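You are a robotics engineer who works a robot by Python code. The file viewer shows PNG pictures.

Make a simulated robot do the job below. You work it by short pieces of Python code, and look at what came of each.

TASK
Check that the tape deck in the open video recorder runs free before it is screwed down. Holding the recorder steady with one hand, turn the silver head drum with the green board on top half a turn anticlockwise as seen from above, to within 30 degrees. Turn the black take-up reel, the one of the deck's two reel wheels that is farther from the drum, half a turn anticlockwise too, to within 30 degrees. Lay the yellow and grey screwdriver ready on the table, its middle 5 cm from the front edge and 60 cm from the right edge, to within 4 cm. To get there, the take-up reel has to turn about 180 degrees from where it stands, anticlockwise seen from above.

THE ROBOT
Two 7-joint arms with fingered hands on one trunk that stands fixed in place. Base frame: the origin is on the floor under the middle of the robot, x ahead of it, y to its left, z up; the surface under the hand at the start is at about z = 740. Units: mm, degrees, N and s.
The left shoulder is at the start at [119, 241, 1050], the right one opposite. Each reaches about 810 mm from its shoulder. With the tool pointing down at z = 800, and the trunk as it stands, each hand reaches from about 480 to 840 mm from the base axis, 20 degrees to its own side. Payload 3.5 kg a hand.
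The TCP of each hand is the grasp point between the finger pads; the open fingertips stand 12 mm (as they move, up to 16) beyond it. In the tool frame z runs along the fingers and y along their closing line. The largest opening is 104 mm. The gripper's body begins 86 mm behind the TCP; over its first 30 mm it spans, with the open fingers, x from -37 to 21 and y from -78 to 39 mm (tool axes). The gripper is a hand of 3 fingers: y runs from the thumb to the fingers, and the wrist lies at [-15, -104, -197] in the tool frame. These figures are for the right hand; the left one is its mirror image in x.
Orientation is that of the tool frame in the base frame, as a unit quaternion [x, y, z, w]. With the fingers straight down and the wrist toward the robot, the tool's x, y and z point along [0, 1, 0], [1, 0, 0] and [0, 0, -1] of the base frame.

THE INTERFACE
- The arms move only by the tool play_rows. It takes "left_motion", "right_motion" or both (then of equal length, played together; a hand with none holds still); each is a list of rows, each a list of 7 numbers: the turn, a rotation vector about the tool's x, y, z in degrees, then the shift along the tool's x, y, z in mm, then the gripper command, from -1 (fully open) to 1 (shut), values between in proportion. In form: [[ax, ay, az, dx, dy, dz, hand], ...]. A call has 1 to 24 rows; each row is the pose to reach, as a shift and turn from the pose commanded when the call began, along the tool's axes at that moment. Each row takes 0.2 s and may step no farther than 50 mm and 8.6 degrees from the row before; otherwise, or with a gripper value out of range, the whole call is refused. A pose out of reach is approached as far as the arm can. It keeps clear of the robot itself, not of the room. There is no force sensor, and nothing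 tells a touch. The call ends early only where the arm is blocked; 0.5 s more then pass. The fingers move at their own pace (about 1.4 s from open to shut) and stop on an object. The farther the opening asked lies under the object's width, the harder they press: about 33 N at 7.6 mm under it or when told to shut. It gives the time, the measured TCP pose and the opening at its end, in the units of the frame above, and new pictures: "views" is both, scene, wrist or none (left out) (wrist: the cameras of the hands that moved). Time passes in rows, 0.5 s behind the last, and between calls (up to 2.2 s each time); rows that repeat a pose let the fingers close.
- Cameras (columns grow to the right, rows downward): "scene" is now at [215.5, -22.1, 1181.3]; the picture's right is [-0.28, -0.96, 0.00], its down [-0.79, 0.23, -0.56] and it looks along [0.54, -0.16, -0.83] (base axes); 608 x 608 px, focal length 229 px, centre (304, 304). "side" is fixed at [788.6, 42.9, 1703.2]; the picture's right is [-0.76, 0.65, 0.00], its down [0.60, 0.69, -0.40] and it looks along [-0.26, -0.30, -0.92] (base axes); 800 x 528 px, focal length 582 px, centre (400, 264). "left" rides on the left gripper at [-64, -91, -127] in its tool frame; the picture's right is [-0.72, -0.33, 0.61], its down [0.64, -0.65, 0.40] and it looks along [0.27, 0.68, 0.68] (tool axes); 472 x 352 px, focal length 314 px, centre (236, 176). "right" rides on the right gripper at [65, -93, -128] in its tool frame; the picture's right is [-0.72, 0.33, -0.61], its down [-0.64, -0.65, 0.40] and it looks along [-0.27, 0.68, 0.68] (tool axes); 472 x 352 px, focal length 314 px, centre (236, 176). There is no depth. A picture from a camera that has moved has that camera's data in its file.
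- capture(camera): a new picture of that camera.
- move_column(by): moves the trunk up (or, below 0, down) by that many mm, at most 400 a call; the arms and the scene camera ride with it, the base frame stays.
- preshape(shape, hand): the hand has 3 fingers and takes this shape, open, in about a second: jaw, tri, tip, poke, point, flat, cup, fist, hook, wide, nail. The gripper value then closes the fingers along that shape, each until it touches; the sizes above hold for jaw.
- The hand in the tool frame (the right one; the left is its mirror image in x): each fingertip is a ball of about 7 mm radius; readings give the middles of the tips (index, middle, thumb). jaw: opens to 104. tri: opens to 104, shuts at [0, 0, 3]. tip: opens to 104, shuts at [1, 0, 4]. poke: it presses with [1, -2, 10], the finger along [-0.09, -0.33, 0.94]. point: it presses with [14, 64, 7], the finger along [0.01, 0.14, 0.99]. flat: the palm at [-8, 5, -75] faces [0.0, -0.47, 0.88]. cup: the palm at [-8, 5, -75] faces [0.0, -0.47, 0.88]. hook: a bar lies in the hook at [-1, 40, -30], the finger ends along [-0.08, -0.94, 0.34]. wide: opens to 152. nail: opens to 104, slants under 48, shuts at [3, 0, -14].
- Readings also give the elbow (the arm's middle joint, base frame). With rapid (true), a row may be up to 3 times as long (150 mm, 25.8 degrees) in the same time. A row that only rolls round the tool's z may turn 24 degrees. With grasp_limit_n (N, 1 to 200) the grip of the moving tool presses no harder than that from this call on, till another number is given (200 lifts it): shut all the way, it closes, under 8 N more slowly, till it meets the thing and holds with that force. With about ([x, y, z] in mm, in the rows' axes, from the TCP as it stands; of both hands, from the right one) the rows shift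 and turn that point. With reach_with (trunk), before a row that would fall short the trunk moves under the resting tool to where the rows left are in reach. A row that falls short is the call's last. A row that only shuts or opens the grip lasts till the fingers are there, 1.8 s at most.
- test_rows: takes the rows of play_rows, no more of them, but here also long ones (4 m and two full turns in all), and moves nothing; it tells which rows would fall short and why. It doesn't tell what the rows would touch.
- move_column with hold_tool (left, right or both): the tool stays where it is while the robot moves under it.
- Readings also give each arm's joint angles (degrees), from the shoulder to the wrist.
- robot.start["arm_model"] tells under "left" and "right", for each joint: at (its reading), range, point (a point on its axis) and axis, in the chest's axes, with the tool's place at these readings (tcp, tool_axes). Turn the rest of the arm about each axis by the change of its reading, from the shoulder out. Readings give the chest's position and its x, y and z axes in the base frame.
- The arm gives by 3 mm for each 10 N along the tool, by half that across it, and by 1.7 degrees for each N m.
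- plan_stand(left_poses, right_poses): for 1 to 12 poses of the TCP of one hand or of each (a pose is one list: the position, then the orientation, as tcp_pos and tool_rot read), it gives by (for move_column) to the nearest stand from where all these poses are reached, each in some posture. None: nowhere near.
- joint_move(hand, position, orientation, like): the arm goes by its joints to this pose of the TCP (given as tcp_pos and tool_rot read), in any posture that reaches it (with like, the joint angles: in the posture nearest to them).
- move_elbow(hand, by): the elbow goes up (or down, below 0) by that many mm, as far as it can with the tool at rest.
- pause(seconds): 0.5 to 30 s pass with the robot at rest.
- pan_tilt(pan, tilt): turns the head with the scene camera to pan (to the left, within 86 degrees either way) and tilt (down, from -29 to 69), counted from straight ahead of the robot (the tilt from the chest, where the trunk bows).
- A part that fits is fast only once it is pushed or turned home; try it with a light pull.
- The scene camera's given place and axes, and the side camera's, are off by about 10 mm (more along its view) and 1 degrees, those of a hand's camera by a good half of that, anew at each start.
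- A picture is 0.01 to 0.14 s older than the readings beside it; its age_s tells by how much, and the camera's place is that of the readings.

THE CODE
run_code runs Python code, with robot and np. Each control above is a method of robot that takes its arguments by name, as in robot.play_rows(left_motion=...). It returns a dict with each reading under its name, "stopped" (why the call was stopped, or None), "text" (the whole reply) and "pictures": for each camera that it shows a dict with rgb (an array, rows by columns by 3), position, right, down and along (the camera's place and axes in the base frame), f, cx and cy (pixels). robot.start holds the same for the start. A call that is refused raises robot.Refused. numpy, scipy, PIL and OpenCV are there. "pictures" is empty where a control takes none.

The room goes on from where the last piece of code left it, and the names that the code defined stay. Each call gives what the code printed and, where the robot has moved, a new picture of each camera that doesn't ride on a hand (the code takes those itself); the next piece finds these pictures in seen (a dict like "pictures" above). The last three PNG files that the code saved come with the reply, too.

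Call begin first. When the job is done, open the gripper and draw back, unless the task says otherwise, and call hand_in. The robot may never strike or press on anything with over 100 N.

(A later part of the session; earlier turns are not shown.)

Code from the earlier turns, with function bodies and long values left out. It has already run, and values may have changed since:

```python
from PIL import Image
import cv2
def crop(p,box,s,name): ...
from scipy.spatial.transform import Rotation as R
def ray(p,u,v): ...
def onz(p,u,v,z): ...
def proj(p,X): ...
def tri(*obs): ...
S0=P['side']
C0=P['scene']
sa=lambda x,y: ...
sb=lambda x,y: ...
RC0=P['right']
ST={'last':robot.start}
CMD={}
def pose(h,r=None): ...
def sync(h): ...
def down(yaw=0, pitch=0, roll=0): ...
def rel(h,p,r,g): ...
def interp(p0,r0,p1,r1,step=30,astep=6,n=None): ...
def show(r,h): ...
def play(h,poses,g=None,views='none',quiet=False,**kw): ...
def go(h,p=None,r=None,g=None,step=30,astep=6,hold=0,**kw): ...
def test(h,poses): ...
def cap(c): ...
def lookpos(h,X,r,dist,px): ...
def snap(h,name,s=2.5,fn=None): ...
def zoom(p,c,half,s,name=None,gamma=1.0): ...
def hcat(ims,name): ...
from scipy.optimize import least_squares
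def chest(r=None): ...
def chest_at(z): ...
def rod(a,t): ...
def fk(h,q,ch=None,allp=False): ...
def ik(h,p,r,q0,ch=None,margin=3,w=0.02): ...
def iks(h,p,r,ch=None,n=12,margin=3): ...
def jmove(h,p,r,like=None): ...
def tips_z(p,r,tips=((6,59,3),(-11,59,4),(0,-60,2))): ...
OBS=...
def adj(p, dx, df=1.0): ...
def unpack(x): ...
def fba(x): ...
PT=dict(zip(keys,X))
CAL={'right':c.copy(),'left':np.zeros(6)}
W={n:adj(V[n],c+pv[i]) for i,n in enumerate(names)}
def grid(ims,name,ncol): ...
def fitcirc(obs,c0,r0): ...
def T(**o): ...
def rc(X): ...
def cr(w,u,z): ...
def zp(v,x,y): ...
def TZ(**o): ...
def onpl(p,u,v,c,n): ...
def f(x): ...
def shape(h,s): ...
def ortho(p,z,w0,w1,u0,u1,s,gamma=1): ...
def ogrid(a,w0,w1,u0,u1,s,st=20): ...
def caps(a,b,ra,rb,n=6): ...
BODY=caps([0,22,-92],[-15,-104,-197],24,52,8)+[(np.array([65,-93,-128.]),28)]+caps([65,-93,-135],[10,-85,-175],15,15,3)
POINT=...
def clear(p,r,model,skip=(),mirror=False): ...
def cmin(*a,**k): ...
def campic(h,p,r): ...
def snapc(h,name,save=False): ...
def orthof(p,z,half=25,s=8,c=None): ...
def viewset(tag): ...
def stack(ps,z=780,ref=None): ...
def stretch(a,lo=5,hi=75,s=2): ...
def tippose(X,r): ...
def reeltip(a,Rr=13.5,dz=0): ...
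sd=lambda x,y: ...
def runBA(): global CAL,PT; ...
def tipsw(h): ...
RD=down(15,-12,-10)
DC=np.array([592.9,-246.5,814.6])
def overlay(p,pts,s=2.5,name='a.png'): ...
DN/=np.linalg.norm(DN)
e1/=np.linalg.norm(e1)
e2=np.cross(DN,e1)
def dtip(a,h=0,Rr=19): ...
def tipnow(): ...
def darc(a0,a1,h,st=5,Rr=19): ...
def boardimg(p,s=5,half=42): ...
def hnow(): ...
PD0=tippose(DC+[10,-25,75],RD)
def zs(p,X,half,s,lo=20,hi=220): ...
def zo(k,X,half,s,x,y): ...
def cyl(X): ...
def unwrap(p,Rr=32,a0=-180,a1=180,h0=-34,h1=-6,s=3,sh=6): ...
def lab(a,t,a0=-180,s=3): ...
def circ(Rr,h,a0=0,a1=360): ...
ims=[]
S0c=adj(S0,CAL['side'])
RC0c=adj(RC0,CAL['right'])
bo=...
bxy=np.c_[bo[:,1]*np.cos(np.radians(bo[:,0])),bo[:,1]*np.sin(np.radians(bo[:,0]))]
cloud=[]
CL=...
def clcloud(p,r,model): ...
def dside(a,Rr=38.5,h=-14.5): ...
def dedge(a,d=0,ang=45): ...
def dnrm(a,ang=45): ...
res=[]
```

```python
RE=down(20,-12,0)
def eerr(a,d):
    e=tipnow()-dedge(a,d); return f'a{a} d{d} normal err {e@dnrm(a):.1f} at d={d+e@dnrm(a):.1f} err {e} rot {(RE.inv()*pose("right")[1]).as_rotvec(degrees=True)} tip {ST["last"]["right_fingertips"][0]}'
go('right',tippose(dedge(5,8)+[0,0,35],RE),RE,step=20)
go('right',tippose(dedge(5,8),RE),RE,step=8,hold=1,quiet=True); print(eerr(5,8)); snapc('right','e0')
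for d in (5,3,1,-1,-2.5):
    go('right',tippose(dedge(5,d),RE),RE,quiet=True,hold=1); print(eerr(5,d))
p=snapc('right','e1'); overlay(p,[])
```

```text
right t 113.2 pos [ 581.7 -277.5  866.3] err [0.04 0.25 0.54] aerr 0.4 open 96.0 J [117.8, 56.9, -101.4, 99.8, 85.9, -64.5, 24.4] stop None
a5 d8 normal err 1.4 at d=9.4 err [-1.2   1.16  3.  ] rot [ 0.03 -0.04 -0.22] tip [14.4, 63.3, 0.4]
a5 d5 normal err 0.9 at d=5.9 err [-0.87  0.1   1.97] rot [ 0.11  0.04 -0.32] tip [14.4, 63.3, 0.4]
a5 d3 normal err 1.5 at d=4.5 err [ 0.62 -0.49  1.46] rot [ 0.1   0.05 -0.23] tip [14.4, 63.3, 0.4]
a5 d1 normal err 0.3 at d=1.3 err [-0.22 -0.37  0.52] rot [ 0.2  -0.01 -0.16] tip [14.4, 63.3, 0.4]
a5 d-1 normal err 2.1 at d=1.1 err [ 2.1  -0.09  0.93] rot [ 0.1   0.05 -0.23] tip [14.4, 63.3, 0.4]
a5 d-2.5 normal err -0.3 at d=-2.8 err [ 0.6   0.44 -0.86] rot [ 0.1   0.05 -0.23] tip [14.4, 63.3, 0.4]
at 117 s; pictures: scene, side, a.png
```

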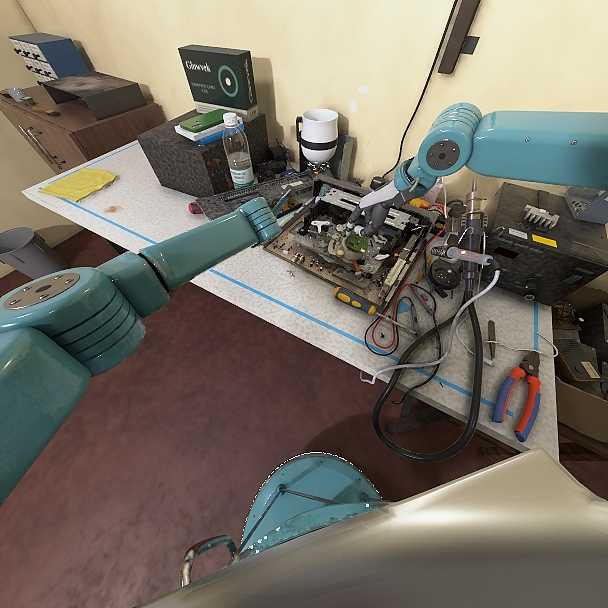

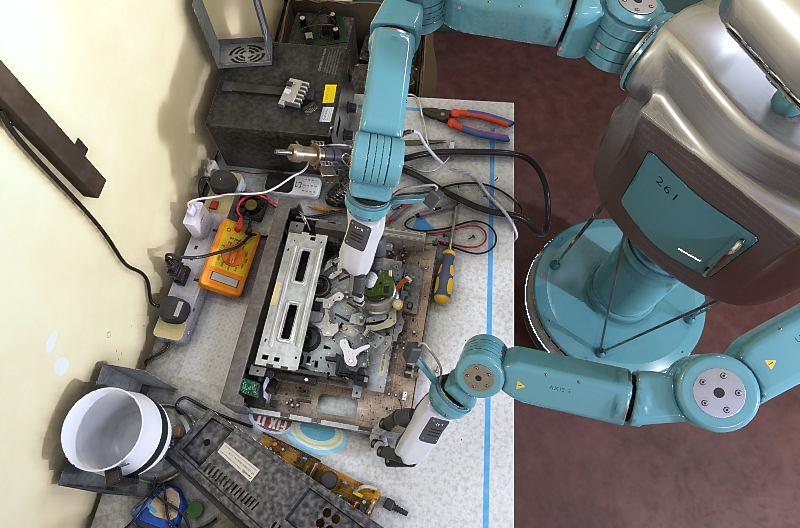

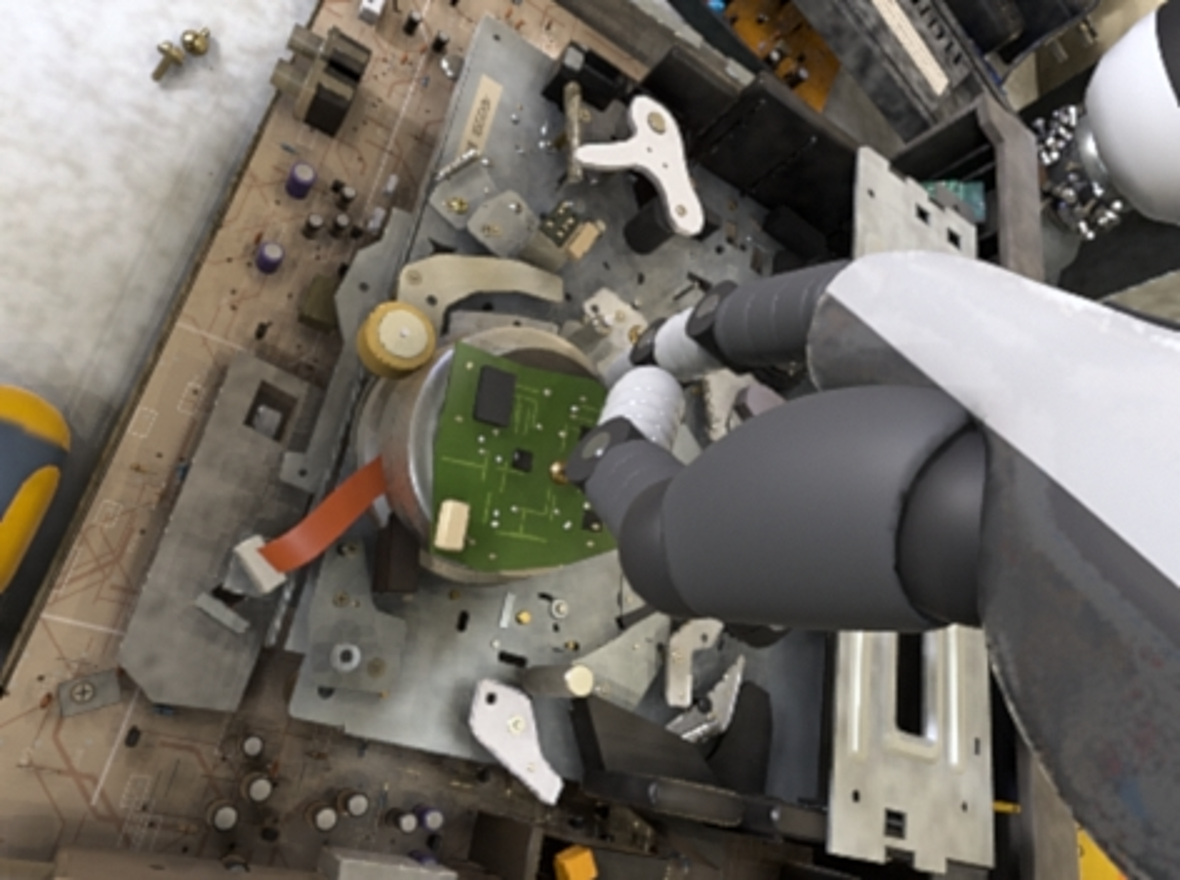

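```python
for d in (-4,-5.5,-7):
    go('right',tippose(dedge(5,d),RE),RE,quiet=True,hold=1); print(eerr(5,d))
    if (tipnow()-dedge(5,d))@dnrm(5)>3: break
print(np.round(cyl(tipnow()),1))
s=cap('side'); sc=cap('scene'); hcat([zoom(adj(s,CAL['side']),DC,40,9)[0],zoom(sc,(356,240),24,15)[0]],'a.png')
```

```text
a5 d-4 normal err 1.4 at d=-2.6 err [0.84 1.07 1.22] rot [-0.06  0.02 -0.23] tip [13.5, 63.3, -0.7]
a5 d-5.5 normal err 1.8 at d=-3.7 err [ 1.63 -0.82  0.87] rot [-0.25  0.18  0.01] tip [13.9, 64.3, -1.1]
a5 d-7 normal err 3.2 at d=-3.8 err [ 2.89 -1.26  1.62] rot [-0.3   0.09  0.09] tip [13.9, 64.2, -0.1]
[ 2.9 34.9 -8.4]
at 119 s; pictures: scene, side, a.png
```

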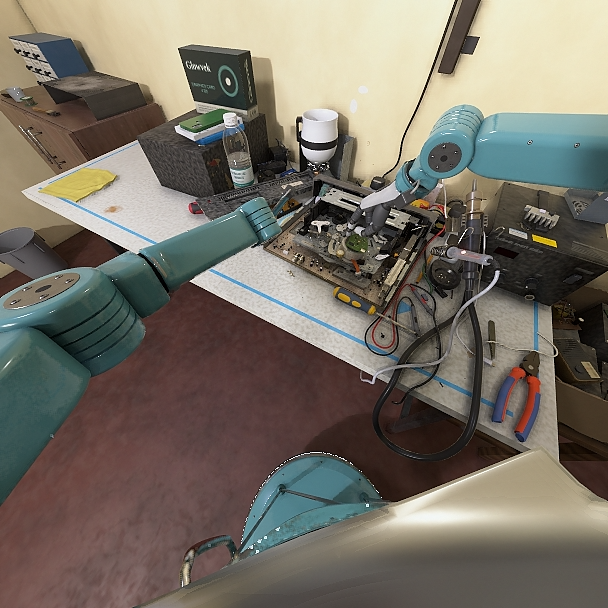

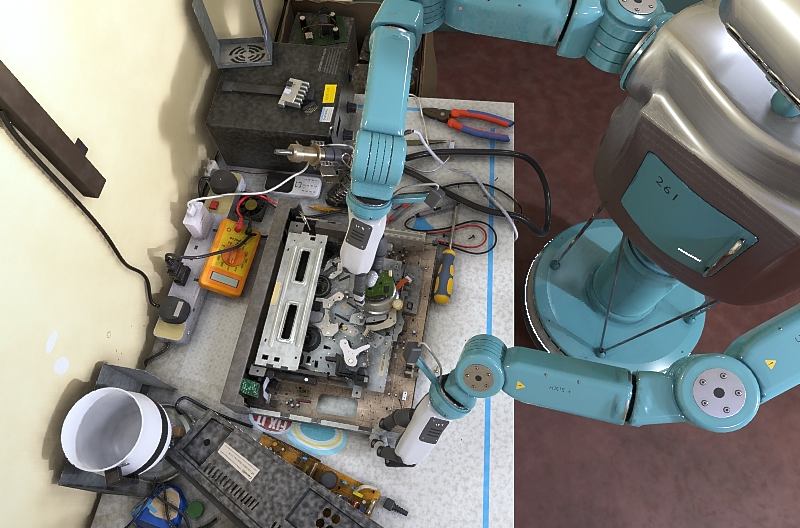

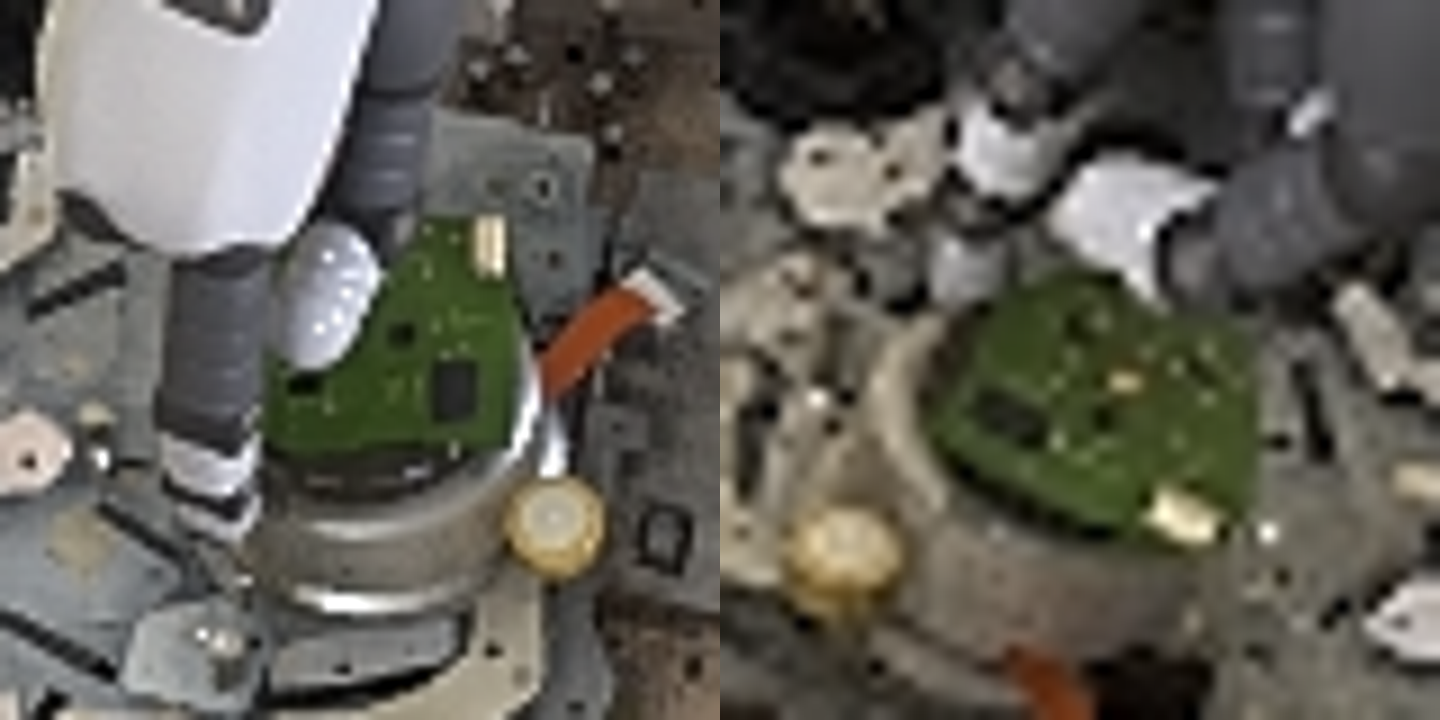

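```python
def sidec(): return adj(cap('side'),CAL['side'])
def earc(a0,a1,d0,d1=None,st=4):
    d1=d0 if d1 is None else d1
    n=int(np.ceil(abs(a1-a0)/st))
    play('right',[(tippose(dedge(a0+(a1-a0)*t,d0+(d1-d0)*t),RE),RE) for t in np.linspace(0,1,n+1)[1:]],quiet=True); print(eerr(a1,d1))
SS=[sidec()]
earc(5,15,-7,-6.5); SS.append(sidec())
earc(15,25,-6.5,-6); SS.append(sidec())
earc(25,35,-6,-6); SS.append(sidec())
grid([zs(s,DC+[0,10,-15],30,11,30,200) for s in SS],'a.png',2)
```

```text
a15 d-6.5 normal err 3.2 at d=-3.3 err [ 2.17 -0.12  2.32] rot [-0.25  0.2   0.17] tip [13.9, 61.8, -0.5]
a25 d-6 normal err 1.9 at d=-4.1 err [0.29 0.49 2.09] rot [-0.18  0.27  0.  ] tip [13.9, 61.8, -0.5]
a35 d-6 normal err 3.7 at d=-2.3 err [1.24 1.55 3.22] rot [-0.5   0.19 -0.24] tip [13.4, 63.1, -0.4]
at 122 s; pictures: scene, side, a.png
```

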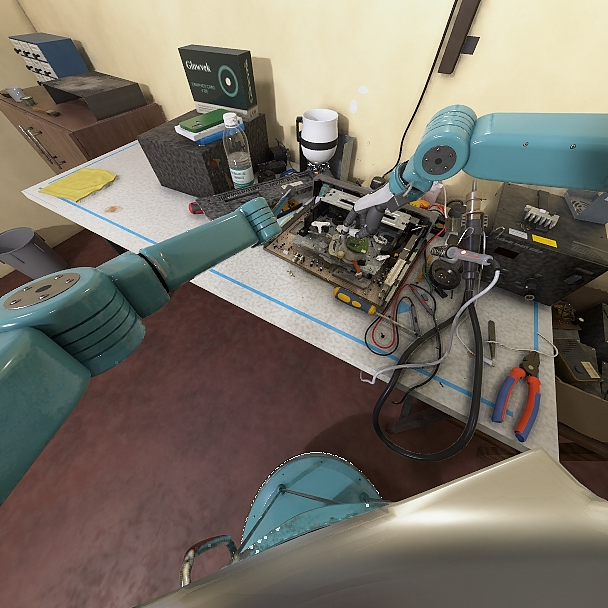

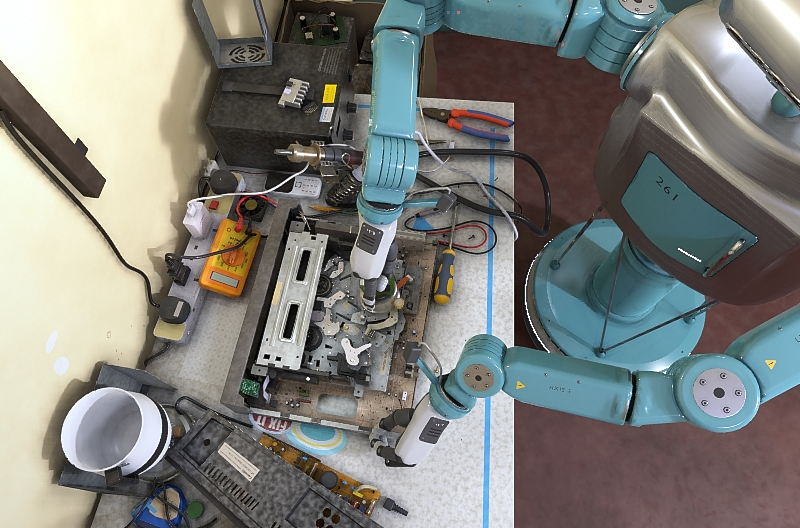

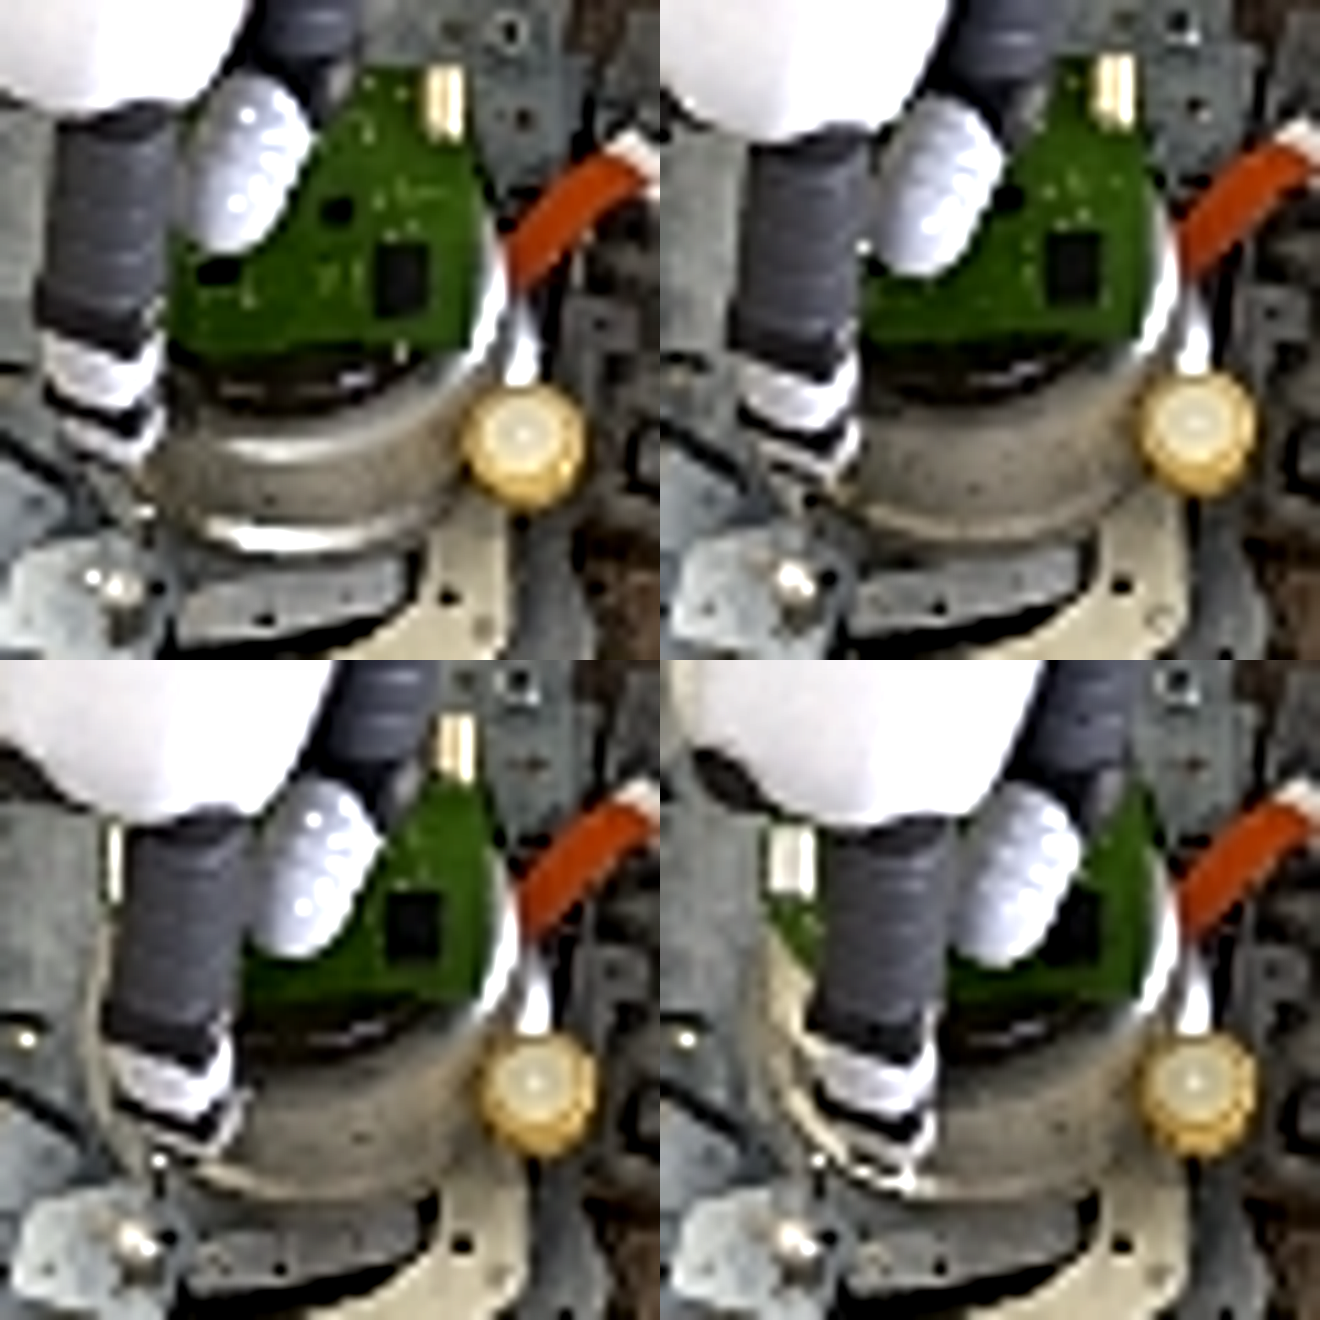

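```python
print(np.round(cyl(tipnow()),1),np.round(cyl(dedge(35,-6)),1))
def carc(a0,a1,R0,R1,h0,h1,st=4):
    n=int(np.ceil(abs(a1-a0)/st))
    r=play('right',[(tippose(dside(a0+(a1-a0)*t,R0+(R1-R0)*t,h0+(h1-h0)*t),RE),RE) for t in np.linspace(0,1,n+1)[1:]],quiet=True)
    print('cmd',(a1,R1,h1),'meas',np.round(cyl(tipnow()),1),'rot',(RE.inv()*pose("right")[1]).as_rotvec(degrees=True),'left',r['left_tcp_pos'],r['left_opening'])
carc(35,47,32.7,33.8,-9.3,-9.3); SS.append(sidec())
carc(47,60,33.8,34,-9.3,-9.3); SS.append(sidec())
carc(60,75,34,34,-9.3,-9.3); SS.append(sidec())
snapc('right','e2')
hcat([zs(s,DC+[0,10,-15],30,9,30,200) for s in SS[-3:]],'a.png')
zs(W['e2'],DC+[-5,0,-15],60,7,30,200).save('b.png')
```

```text
[36.4 35.  -6.4] [35.  32.7 -9.3]
cmd (47, 33.8, -9.3) meas [49.1 36.2 -6.5] rot [-0.15  0.07 -0.39] left [734.3, -69.8, 764.2] 1.4
cmd (60, 34, -9.3) meas [59.  36.4 -6.6] rot [-0.21 -0.03 -0.48] left [734.2, -69.8, 764.0] 1.9
cmd (75, 34, -9.3) meas [76.3 36.5 -7.2] rot [-0.27  0.28 -0.51] left [734.2, -69.8, 764.0] 2.0
at 126 s; pictures: scene, side, a.png, b.png
```

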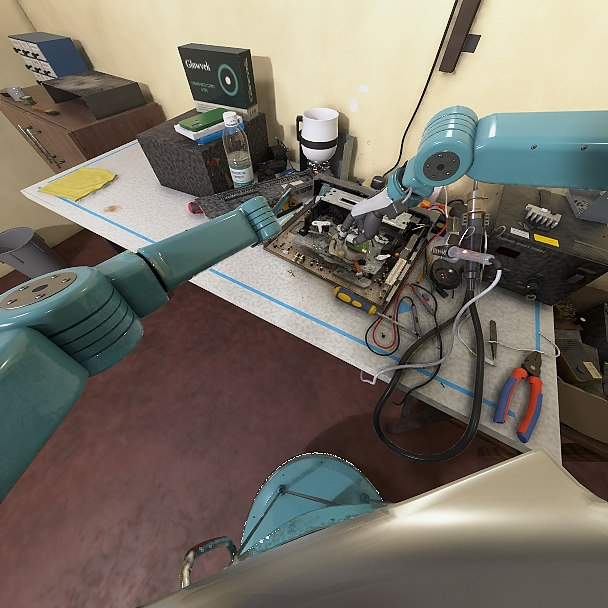

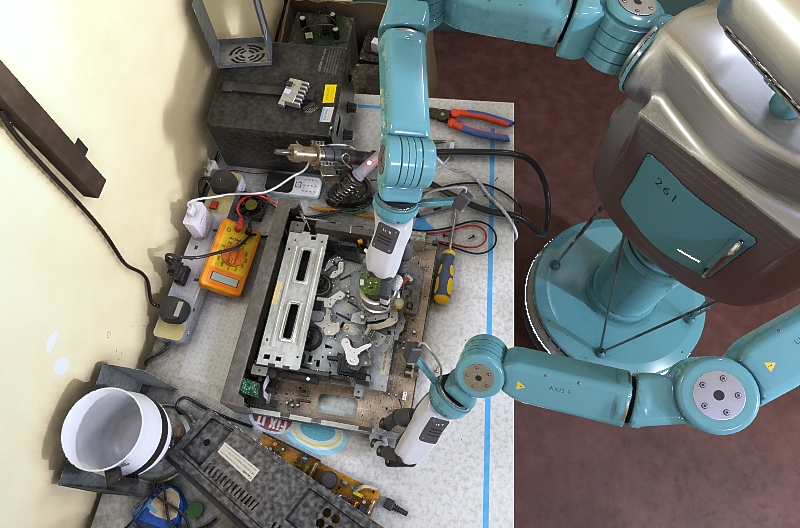

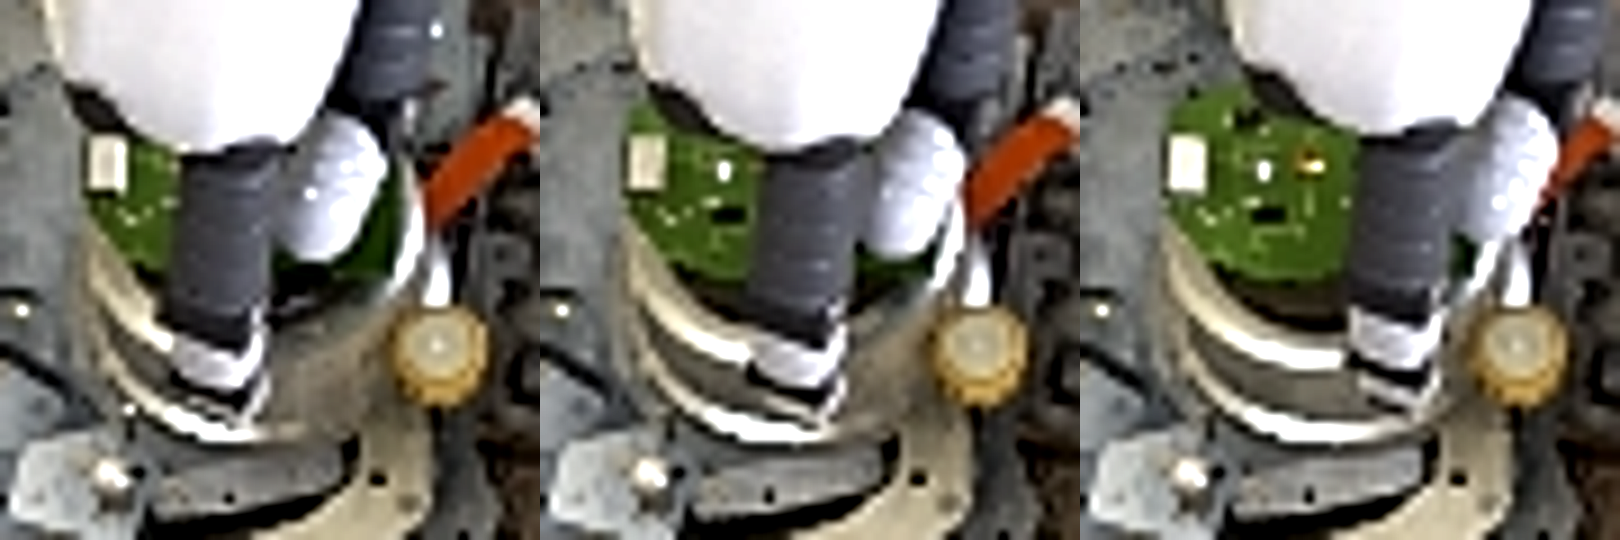

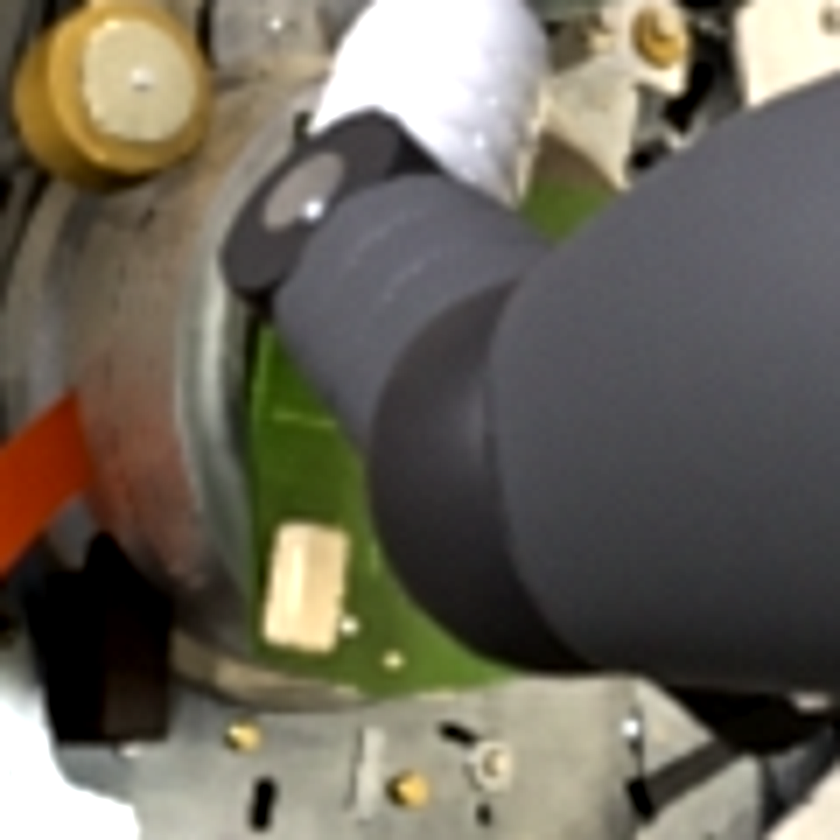

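```python
go('right',tippose(dside(75,37,2),RE),RE,step=4,quiet=True)
go('right',tippose(dside(60,40,14),RE),RE,step=10,quiet=True)
STATIC=['A','B','drumC','roller','barE','barF','G','H','J','chip','star','O','P','dhole','thole','gscrew','I']
REFV=['r1','r2','r3','r4','r5','r6','r7','r8','r9','l1','side0']
def patch(p,X,half,s=2.5):
    xx,yy=np.meshgrid(np.arange(-half,half+1e-6,1/s),np.arange(-half,half+1e-6,1/s))
    Q=np.stack([xx,yy,0*xx],-1)+X-p['position']
    d=Q@p['along']; mx=p['cx']+p['f']*(Q@p['right'])/d-0.5; my=p['cy']+p['f']*(Q@p['down'])/d-0.5
    H_,W_=p['rgb'].shape[:2]
    if mx.min()<0 or my.min()<0 or mx.max()>W_-1 or my.max()>H_-1: return None
    return cv2.remap(p['rgb'].astype(np.float32),mx.astype(np.float32),my.astype(np.float32),cv2.INTER_CUBIC)
def locate(p,verbose=False):
    A_=[];D_=[]
    for k in STATIC:
        X=PT[k]; big=patch(p,X,16)
        if big is None: continue
        dv=X-p['position'];dv/=np.linalg.norm(dv)
        cands=[v for v in OBS[k] if v in REFV]
        v=max(cands,key=lambda v:(X-W[v]['position'])@dv/np.linalg.norm(X-W[v]['position']))
        t=patch(W[v],X,8)
        if t is None: continue
        m=cv2.matchTemplate(big,t,cv2.TM_CCOEFF_NORMED); _,mv,_,(i,j)=cv2.minMaxLoc(m)
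        if mv<0.7: continue
        A_.append(X[:2]);D_.append((np.array([i,j])-20)/2.5)
        if verbose: print(k,v,round(mv,2),D_[-1])
    A_=np.array(A_);D_=np.array(D_); c=np.array([660,-230.])
    f=lambda x:(np.c_[x[0]-np.radians(x[2])*(A_[:,1]-c[1]),x[1]+np.radians(x[2])*(A_[:,0]-c[0])]-D_).ravel()
    s=least_squares(f,[0,0,0],loss='cauchy',f_scale=0.4); return s.x,len(A_),np.median(np.abs(s.fun))
def moved(X,x):
    c=np.array([660,-230.,0]); return R.from_euler('z',x[2],degrees=True).apply(np.array(X)-c)+c+[x[0],x[1],0]
def unmove(p,x):
    # camera expressed in the recorder's first place
    c=np.array([660,-230.,0]); Ri=R.from_euler('z',-x[2],degrees=True); q=dict(p)
    q['position']=Ri.apply(p['position']-c-[x[0],x[1],0])+c
    for k in ('right','down','along'): q[k]=Ri.apply(p[k])
    return q
PDV=tippose(dtip(-140,12),RD)
go('right',tippose(dside(60,30,30),RE),RE,quiet=True); go('right',PDV+[0,0,12],RD,quiet=True); go('right',PDV,RD,hold=1,quiet=True)
p=snapc('right','e3')
for k in ('d1','e1','e2','e3'): print(k,locate(W[k]))
print('side',locate(sidec()))
rows=[]
for k in ('d1','e2','e3'):
    q=unmove(W[k],locate(W[k])[0]); rows.append(lab(unwrap(q,Rr=31.5,a0=0,a1=360,s=4),k,0,4))
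Image.fromarray(np.vstack(rows)).save('a.png')
pl_=snapc('left','lchk'); zoom(pl_,(255,232),60,6,'b.png',gamma=0.7); print(ST['last']['left_fingertips'],ST['last']['left_opening'],rc(pose('left')[0]),ST['last']['chest position'])
```

```text
d1 (array([-0.17,  0.7 ,  0.45]), 11, np.float64(0.35235030734835693))
e1 (array([-1.6 , -0.23,  0.44]), 10, np.float64(0.1477877982251875))
e2 (array([-3.87,  0.52,  0.68]), 11, np.float64(0.23241112817894458))
e3 (array([-4.97, -0.37,  0.69]), 11, np.float64(0.19849987658973073))
side (array([-3.9 , -0.17,  0.63]), 14, np.float64(0.20088876746680595))
[[-6.9, 6.1, 3.0], [12.5, 7.8, 3.7], [-1.3, -5.1, 2.0]] 1.7 [-142.13  126.96  763.9 ] [99.3, 0.8, 1057.1]
at 130 s; pictures: scene, side, a.png, b.png
```

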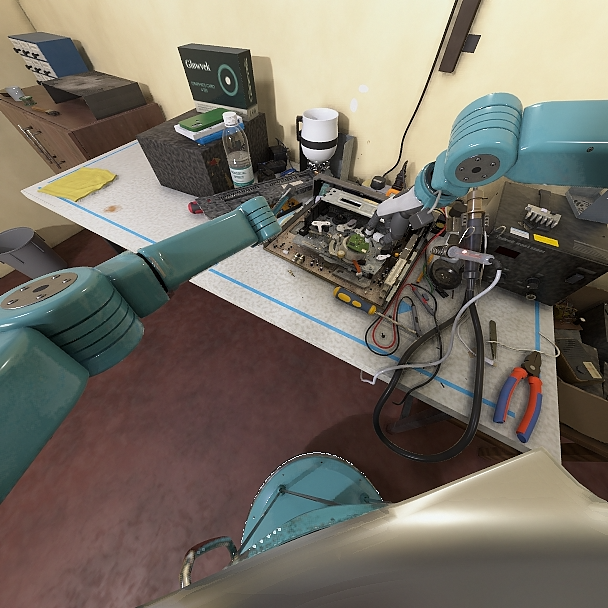

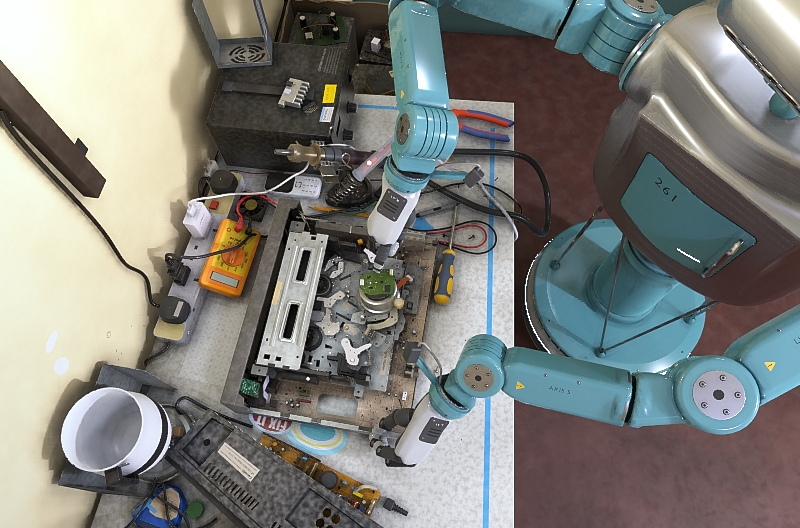

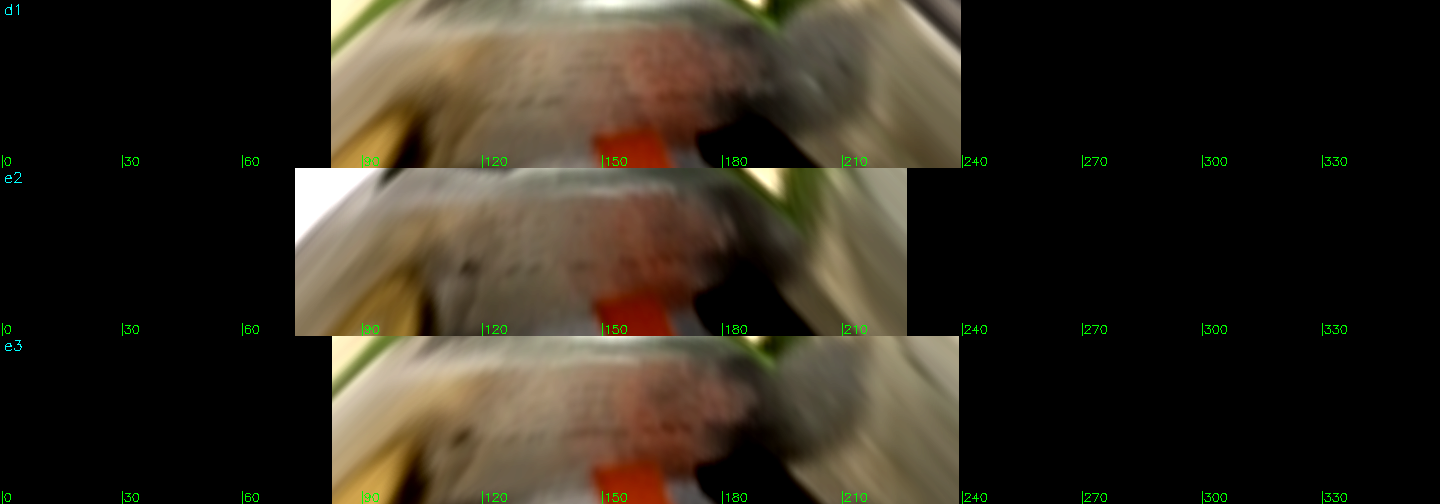

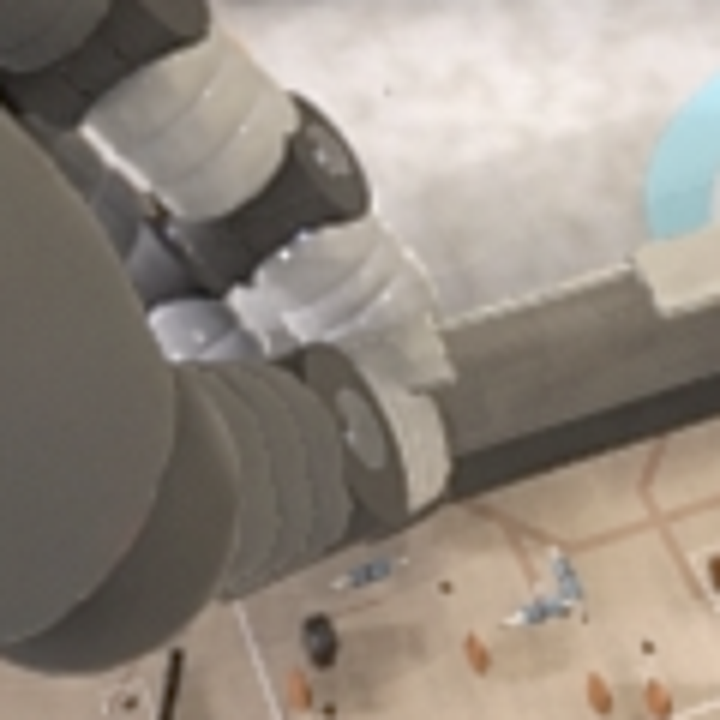

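```python
play('left',[CMD['left']]*3,g=1,grasp_limit_n=22); print(ST['last']['left_fingertips'])
SH=locate(sidec())[0]; print(SH)
DC0=DC.copy()
DSH=moved(DC0,SH)-DC0; print(DSH)
def dS(a,Rr,h): return dside(a,Rr,h)+DSH
def cylS(): return np.round(cyl(tipnow()-DSH),1)
def sarc(a0,a1,R0,R1,h0,h1,st=4):
    n=max(1,int(np.ceil(abs(a1-a0)/st)))
    r=play('right',[(tippose(dS(a0+(a1-a0)*t,R0+(R1-R0)*t,h0+(h1-h0)*t),RE),RE) for t in np.linspace(0,1,n+1)[1:]],quiet=True)
    print('cmd',(a1,R1,h1),'meas',cylS(),'rot',(RE.inv()*pose("right")[1]).as_rotvec(degrees=True),'left',r['left_tcp_pos'],r['left_opening'])
go('right',PDV+[0,0,15],RD,quiet=True)
go('right',tippose(dS(8,35,28),RE),RE,step=20,quiet=True)
go('right',tippose(dS(8,35,5),RE),RE,step=8,quiet=True)
for h in (1,-1.5,-3.5,-5.5):
    sarc(8,8,35,35,h,h)
    if cylS()[2]-h>3: break
```

```text
left t 131.0 pos [734.6 -70.  763.9] err [-0.98  4.1   2.9 ] aerr 0.3 open 2.2 J [88.4, -5.4, -87.3, 49.9, 29.6, -58.7, 126.4] stop None
[[-4.5, 6.0, 3.6], [11.8, 8.1, 3.3], [0.0, -4.1, 2.0]]
[-3.9  -0.17  0.63]
[-3.71 -0.91  0.  ]
cmd (8, 35, 1) meas [ 6.7 33.9 -1. ] rot [-0.18 -0.13  0.11] left [734.5, -70.0, 763.9] 2.0
cmd (8, 35, -1.5) meas [ 3.5 34.2 -1.4] rot [-0.18 -0.13  0.11] left [734.4, -69.9, 763.8] 2.0
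cmd (8, 35, -3.5) meas [ 5.5 34.1 -3.5] rot [-0.18 -0.13  0.11] left [734.4, -69.9, 763.8] 2.0
cmd (8, 35, -5.5) meas [ 4.8 34.  -2.6] rot [-0.28 -0.07  0.1 ] left [734.4, -69.9, 763.8] 2.0
at 136 s; pictures: scene, side
```

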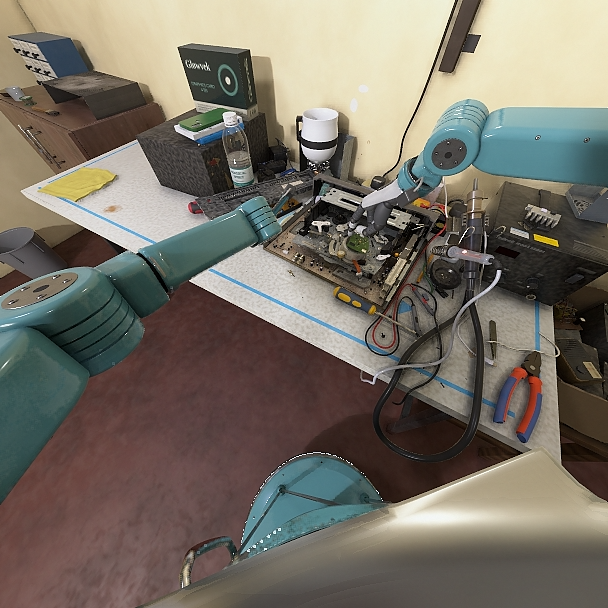

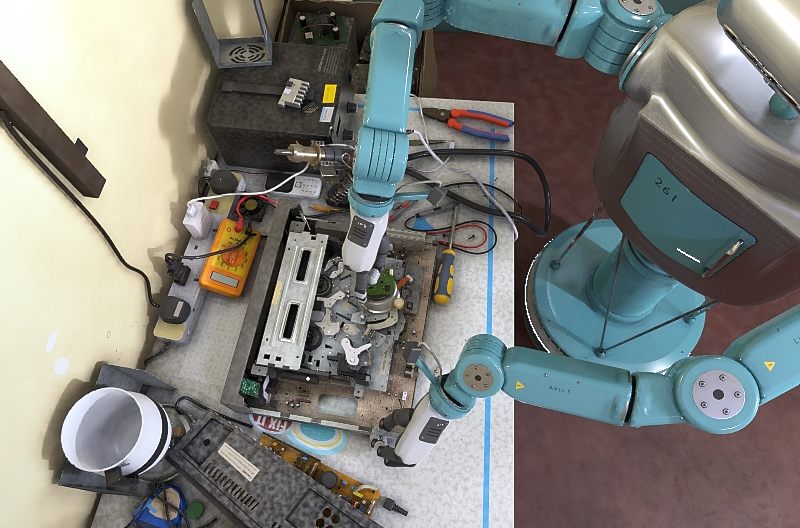

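```python
sarc(8,8,35,35,-6.3,-6.3)
sarc(8,27,35,35.3,-6.3,-6.3); snapc('right','e4')
sarc(27,46,35.3,35.5,-6.3,-6.3); snapc('right','e5')
sarc(46,65,35.5,35.5,-6.3,-6.3); snapc('right','e6')
go('right',tippose(dS(65,36,5),RE),RE,step=4,quiet=True)
go('right',tippose(dS(60,30,30),RE),RE,quiet=True); go('right',PDV+[0,0,12],RD,quiet=True); go('right',PDV,RD,hold=1,quiet=True)
p=snapc('right','e7')
SH=locate(sidec())[0]; print(SH)
rows=[]
for k in ('e3','e4','e5','e6','e7'):
    q=unmove(W[k],locate(W[k])[0]); rows.append(lab(unwrap(q,Rr=31.5,a0=0,a1=360,s=4),k,0,4))
Image.fromarray(np.vstack(rows)).save('a.png')
hcat([zs(W[k],DC+[-5,0,-15],55,7,30,200) for k in ('e3','e7')],'b.png')
```

```text
cmd (8, 35, -6.3) meas [ 4.8 34.  -3.1] rot [-0.28 -0.07  0.1 ] left [734.4, -69.9, 763.8] 2.0
cmd (27, 35.3, -6.3) meas [25.3 36.1 -4.4] rot [-0.28 -0.07  0.1 ] left [734.4, -69.9, 763.8] 2.0
cmd (46, 35.5, -6.3) meas [46.1 36.7 -4. ] rot [-0.61 -0.12  0.14] left [734.4, -69.9, 763.8] 2.0
cmd (65, 35.5, -6.3) meas [65.  35.7 -4.3] rot [-0.38 -0.01  0.03] left [734.4, -69.9, 763.8] 2.0
[-4.   -0.28  0.65]
at 144 s; pictures: scene, side, a.png, b.png
```

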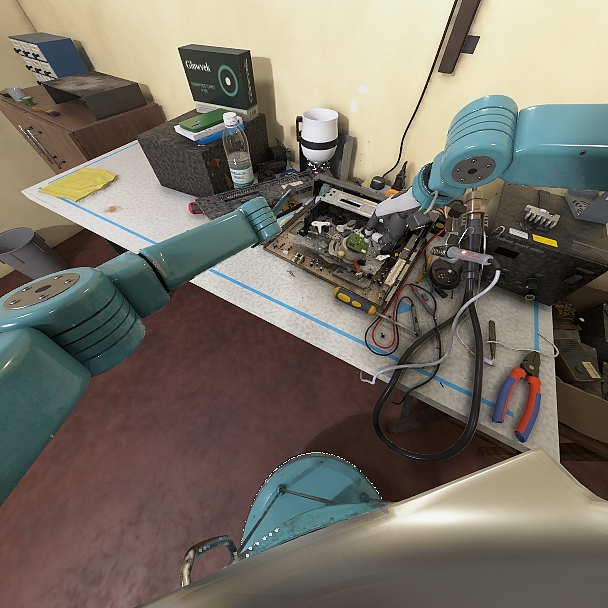

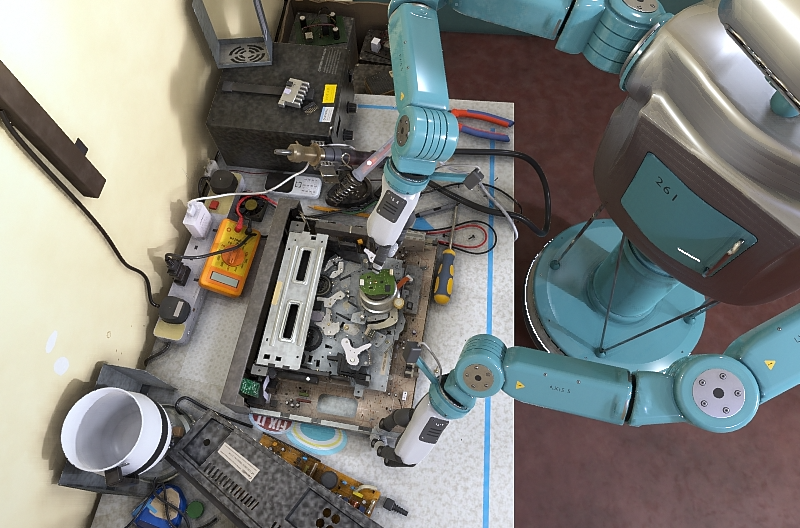

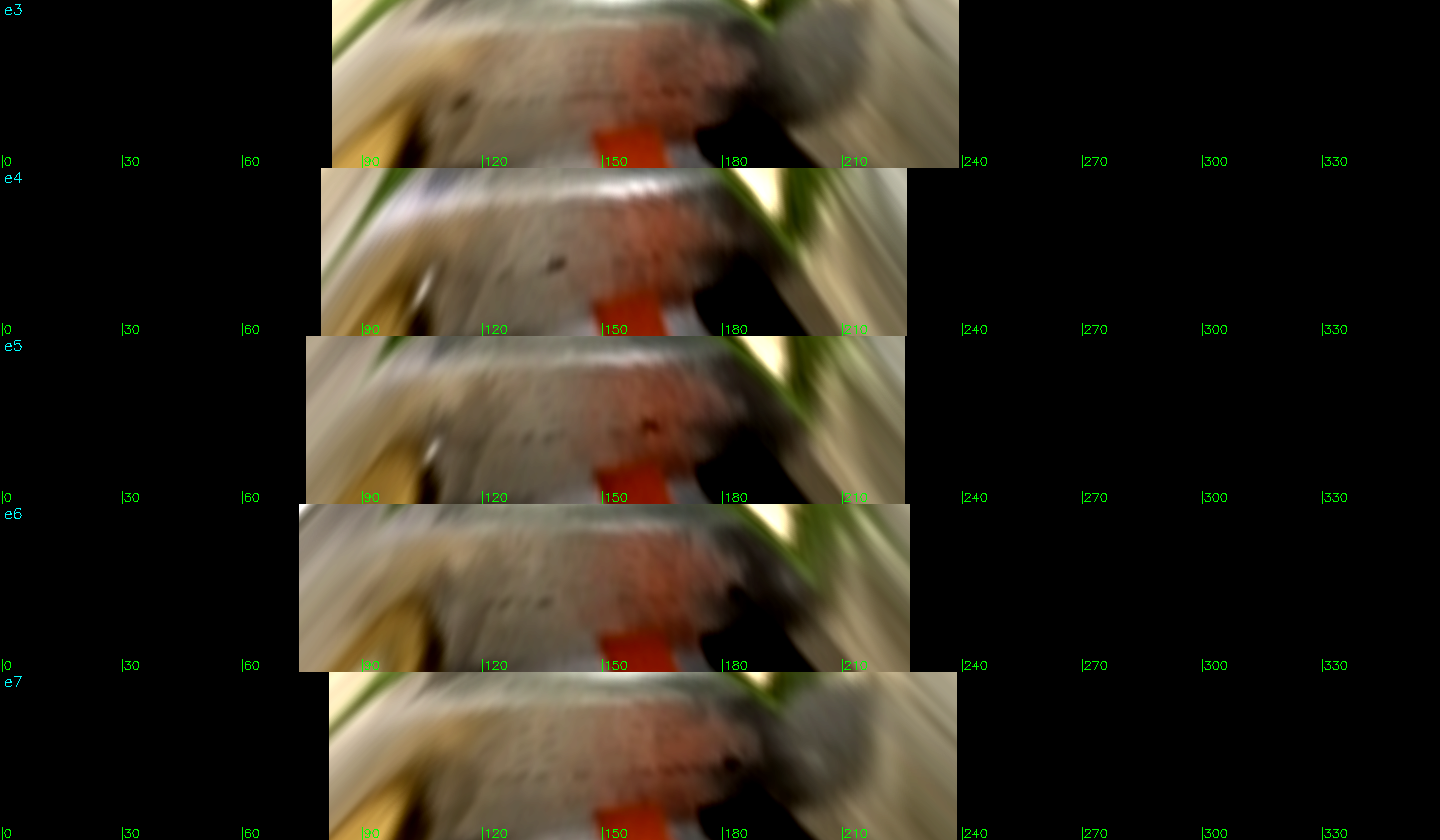

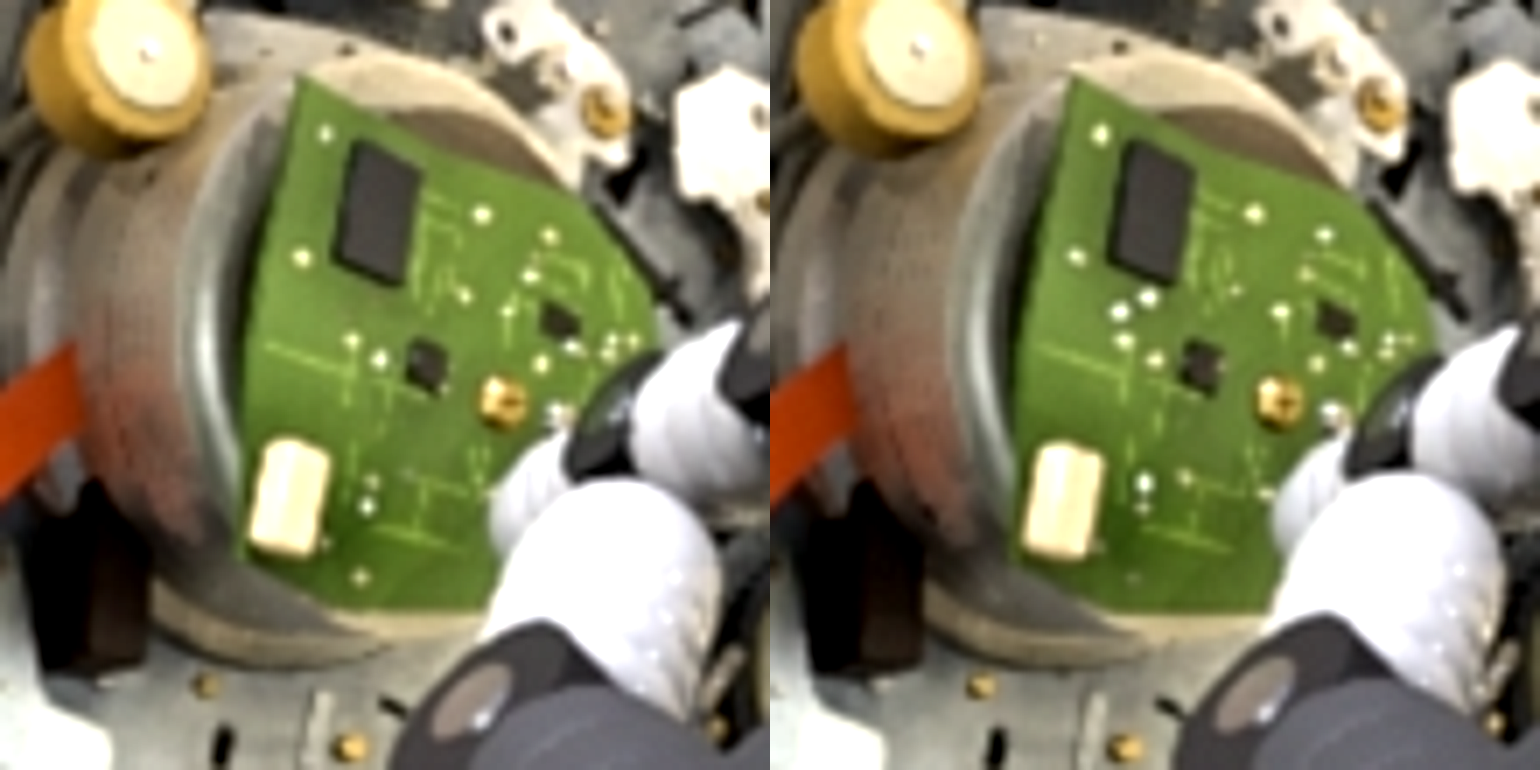

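```python
go('right',PDV+[0,0,15],RD,quiet=True)
go('right',tippose(dS(25,35.3,28),RE),RE,step=20,quiet=True)
go('right',tippose(dS(25,35.3,4),RE),RE,step=8,quiet=True)
sarc(25,25,35.3,35.3,0,0); sarc(25,25,35.3,35.3,-3.5,-3.5); sarc(25,25,35.3,35.3,-6.5,-6.5)
sarc(25,53,35.3,35.5,-6.5,-6.5)
go('right',tippose(dS(53,36,5),RE),RE,step=4,quiet=True)
go('right',tippose(dS(53,30,30),RE),RE,quiet=True); go('right',PDV+[0,0,12],RD,quiet=True); go('right',PDV-[4,0,5],RD,hold=1,quiet=True)
p=snapc('right','e8')
go('right',PD0,RD,hold=1,quiet=True)
s=sidec(); SH=locate(s)[0]; print(SH)
rows=[]
for k,q in (('d4',W['d4']),('e8',W['e8']),('side0',S0c),('sideA',SS[0]),('side now',s)):
    q=unmove(q,locate(q)[0]); rows.append(lab(unwrap(q,Rr=31.5,a0=0,a1=360,s=4),k,0,4))
Image.fromarray(np.vstack(rows)).save('a.png')
hcat([zs(W[k],DC+[-5,0,-15],55,7,30,200) for k in ('d4','e8')],'b.png')
hcat([zs(q,DC+[0,10,-15],30,11,30,200) for q in (S0c,unmove(s,SH))],'c.png')
```

```text
cmd (25, 35.3, 0) meas [25.  35.2  1.2] rot [-0.06  0.04 -0.07] left [734.2, -69.8, 763.7] 1.5
cmd (25, 35.3, -3.5) meas [24.  35.4 -2.8] rot [-0.15  0.1  -0.07] left [734.2, -69.8, 763.8] 1.5
cmd (25, 35.3, -6.5) meas [26.2 36.  -4.6] rot [-0.21  0.01 -0.06] left [734.2, -69.8, 763.8] 1.5
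cmd (53, 35.5, -6.5) meas [52.8 37.  -6.1] rot [-0.31  0.06 -0.23] left [734.2, -69.8, 763.8] 1.5
[-4.   -0.21  0.65]
at 155 s; pictures: scene, side, a.png, b.png, c.png
```

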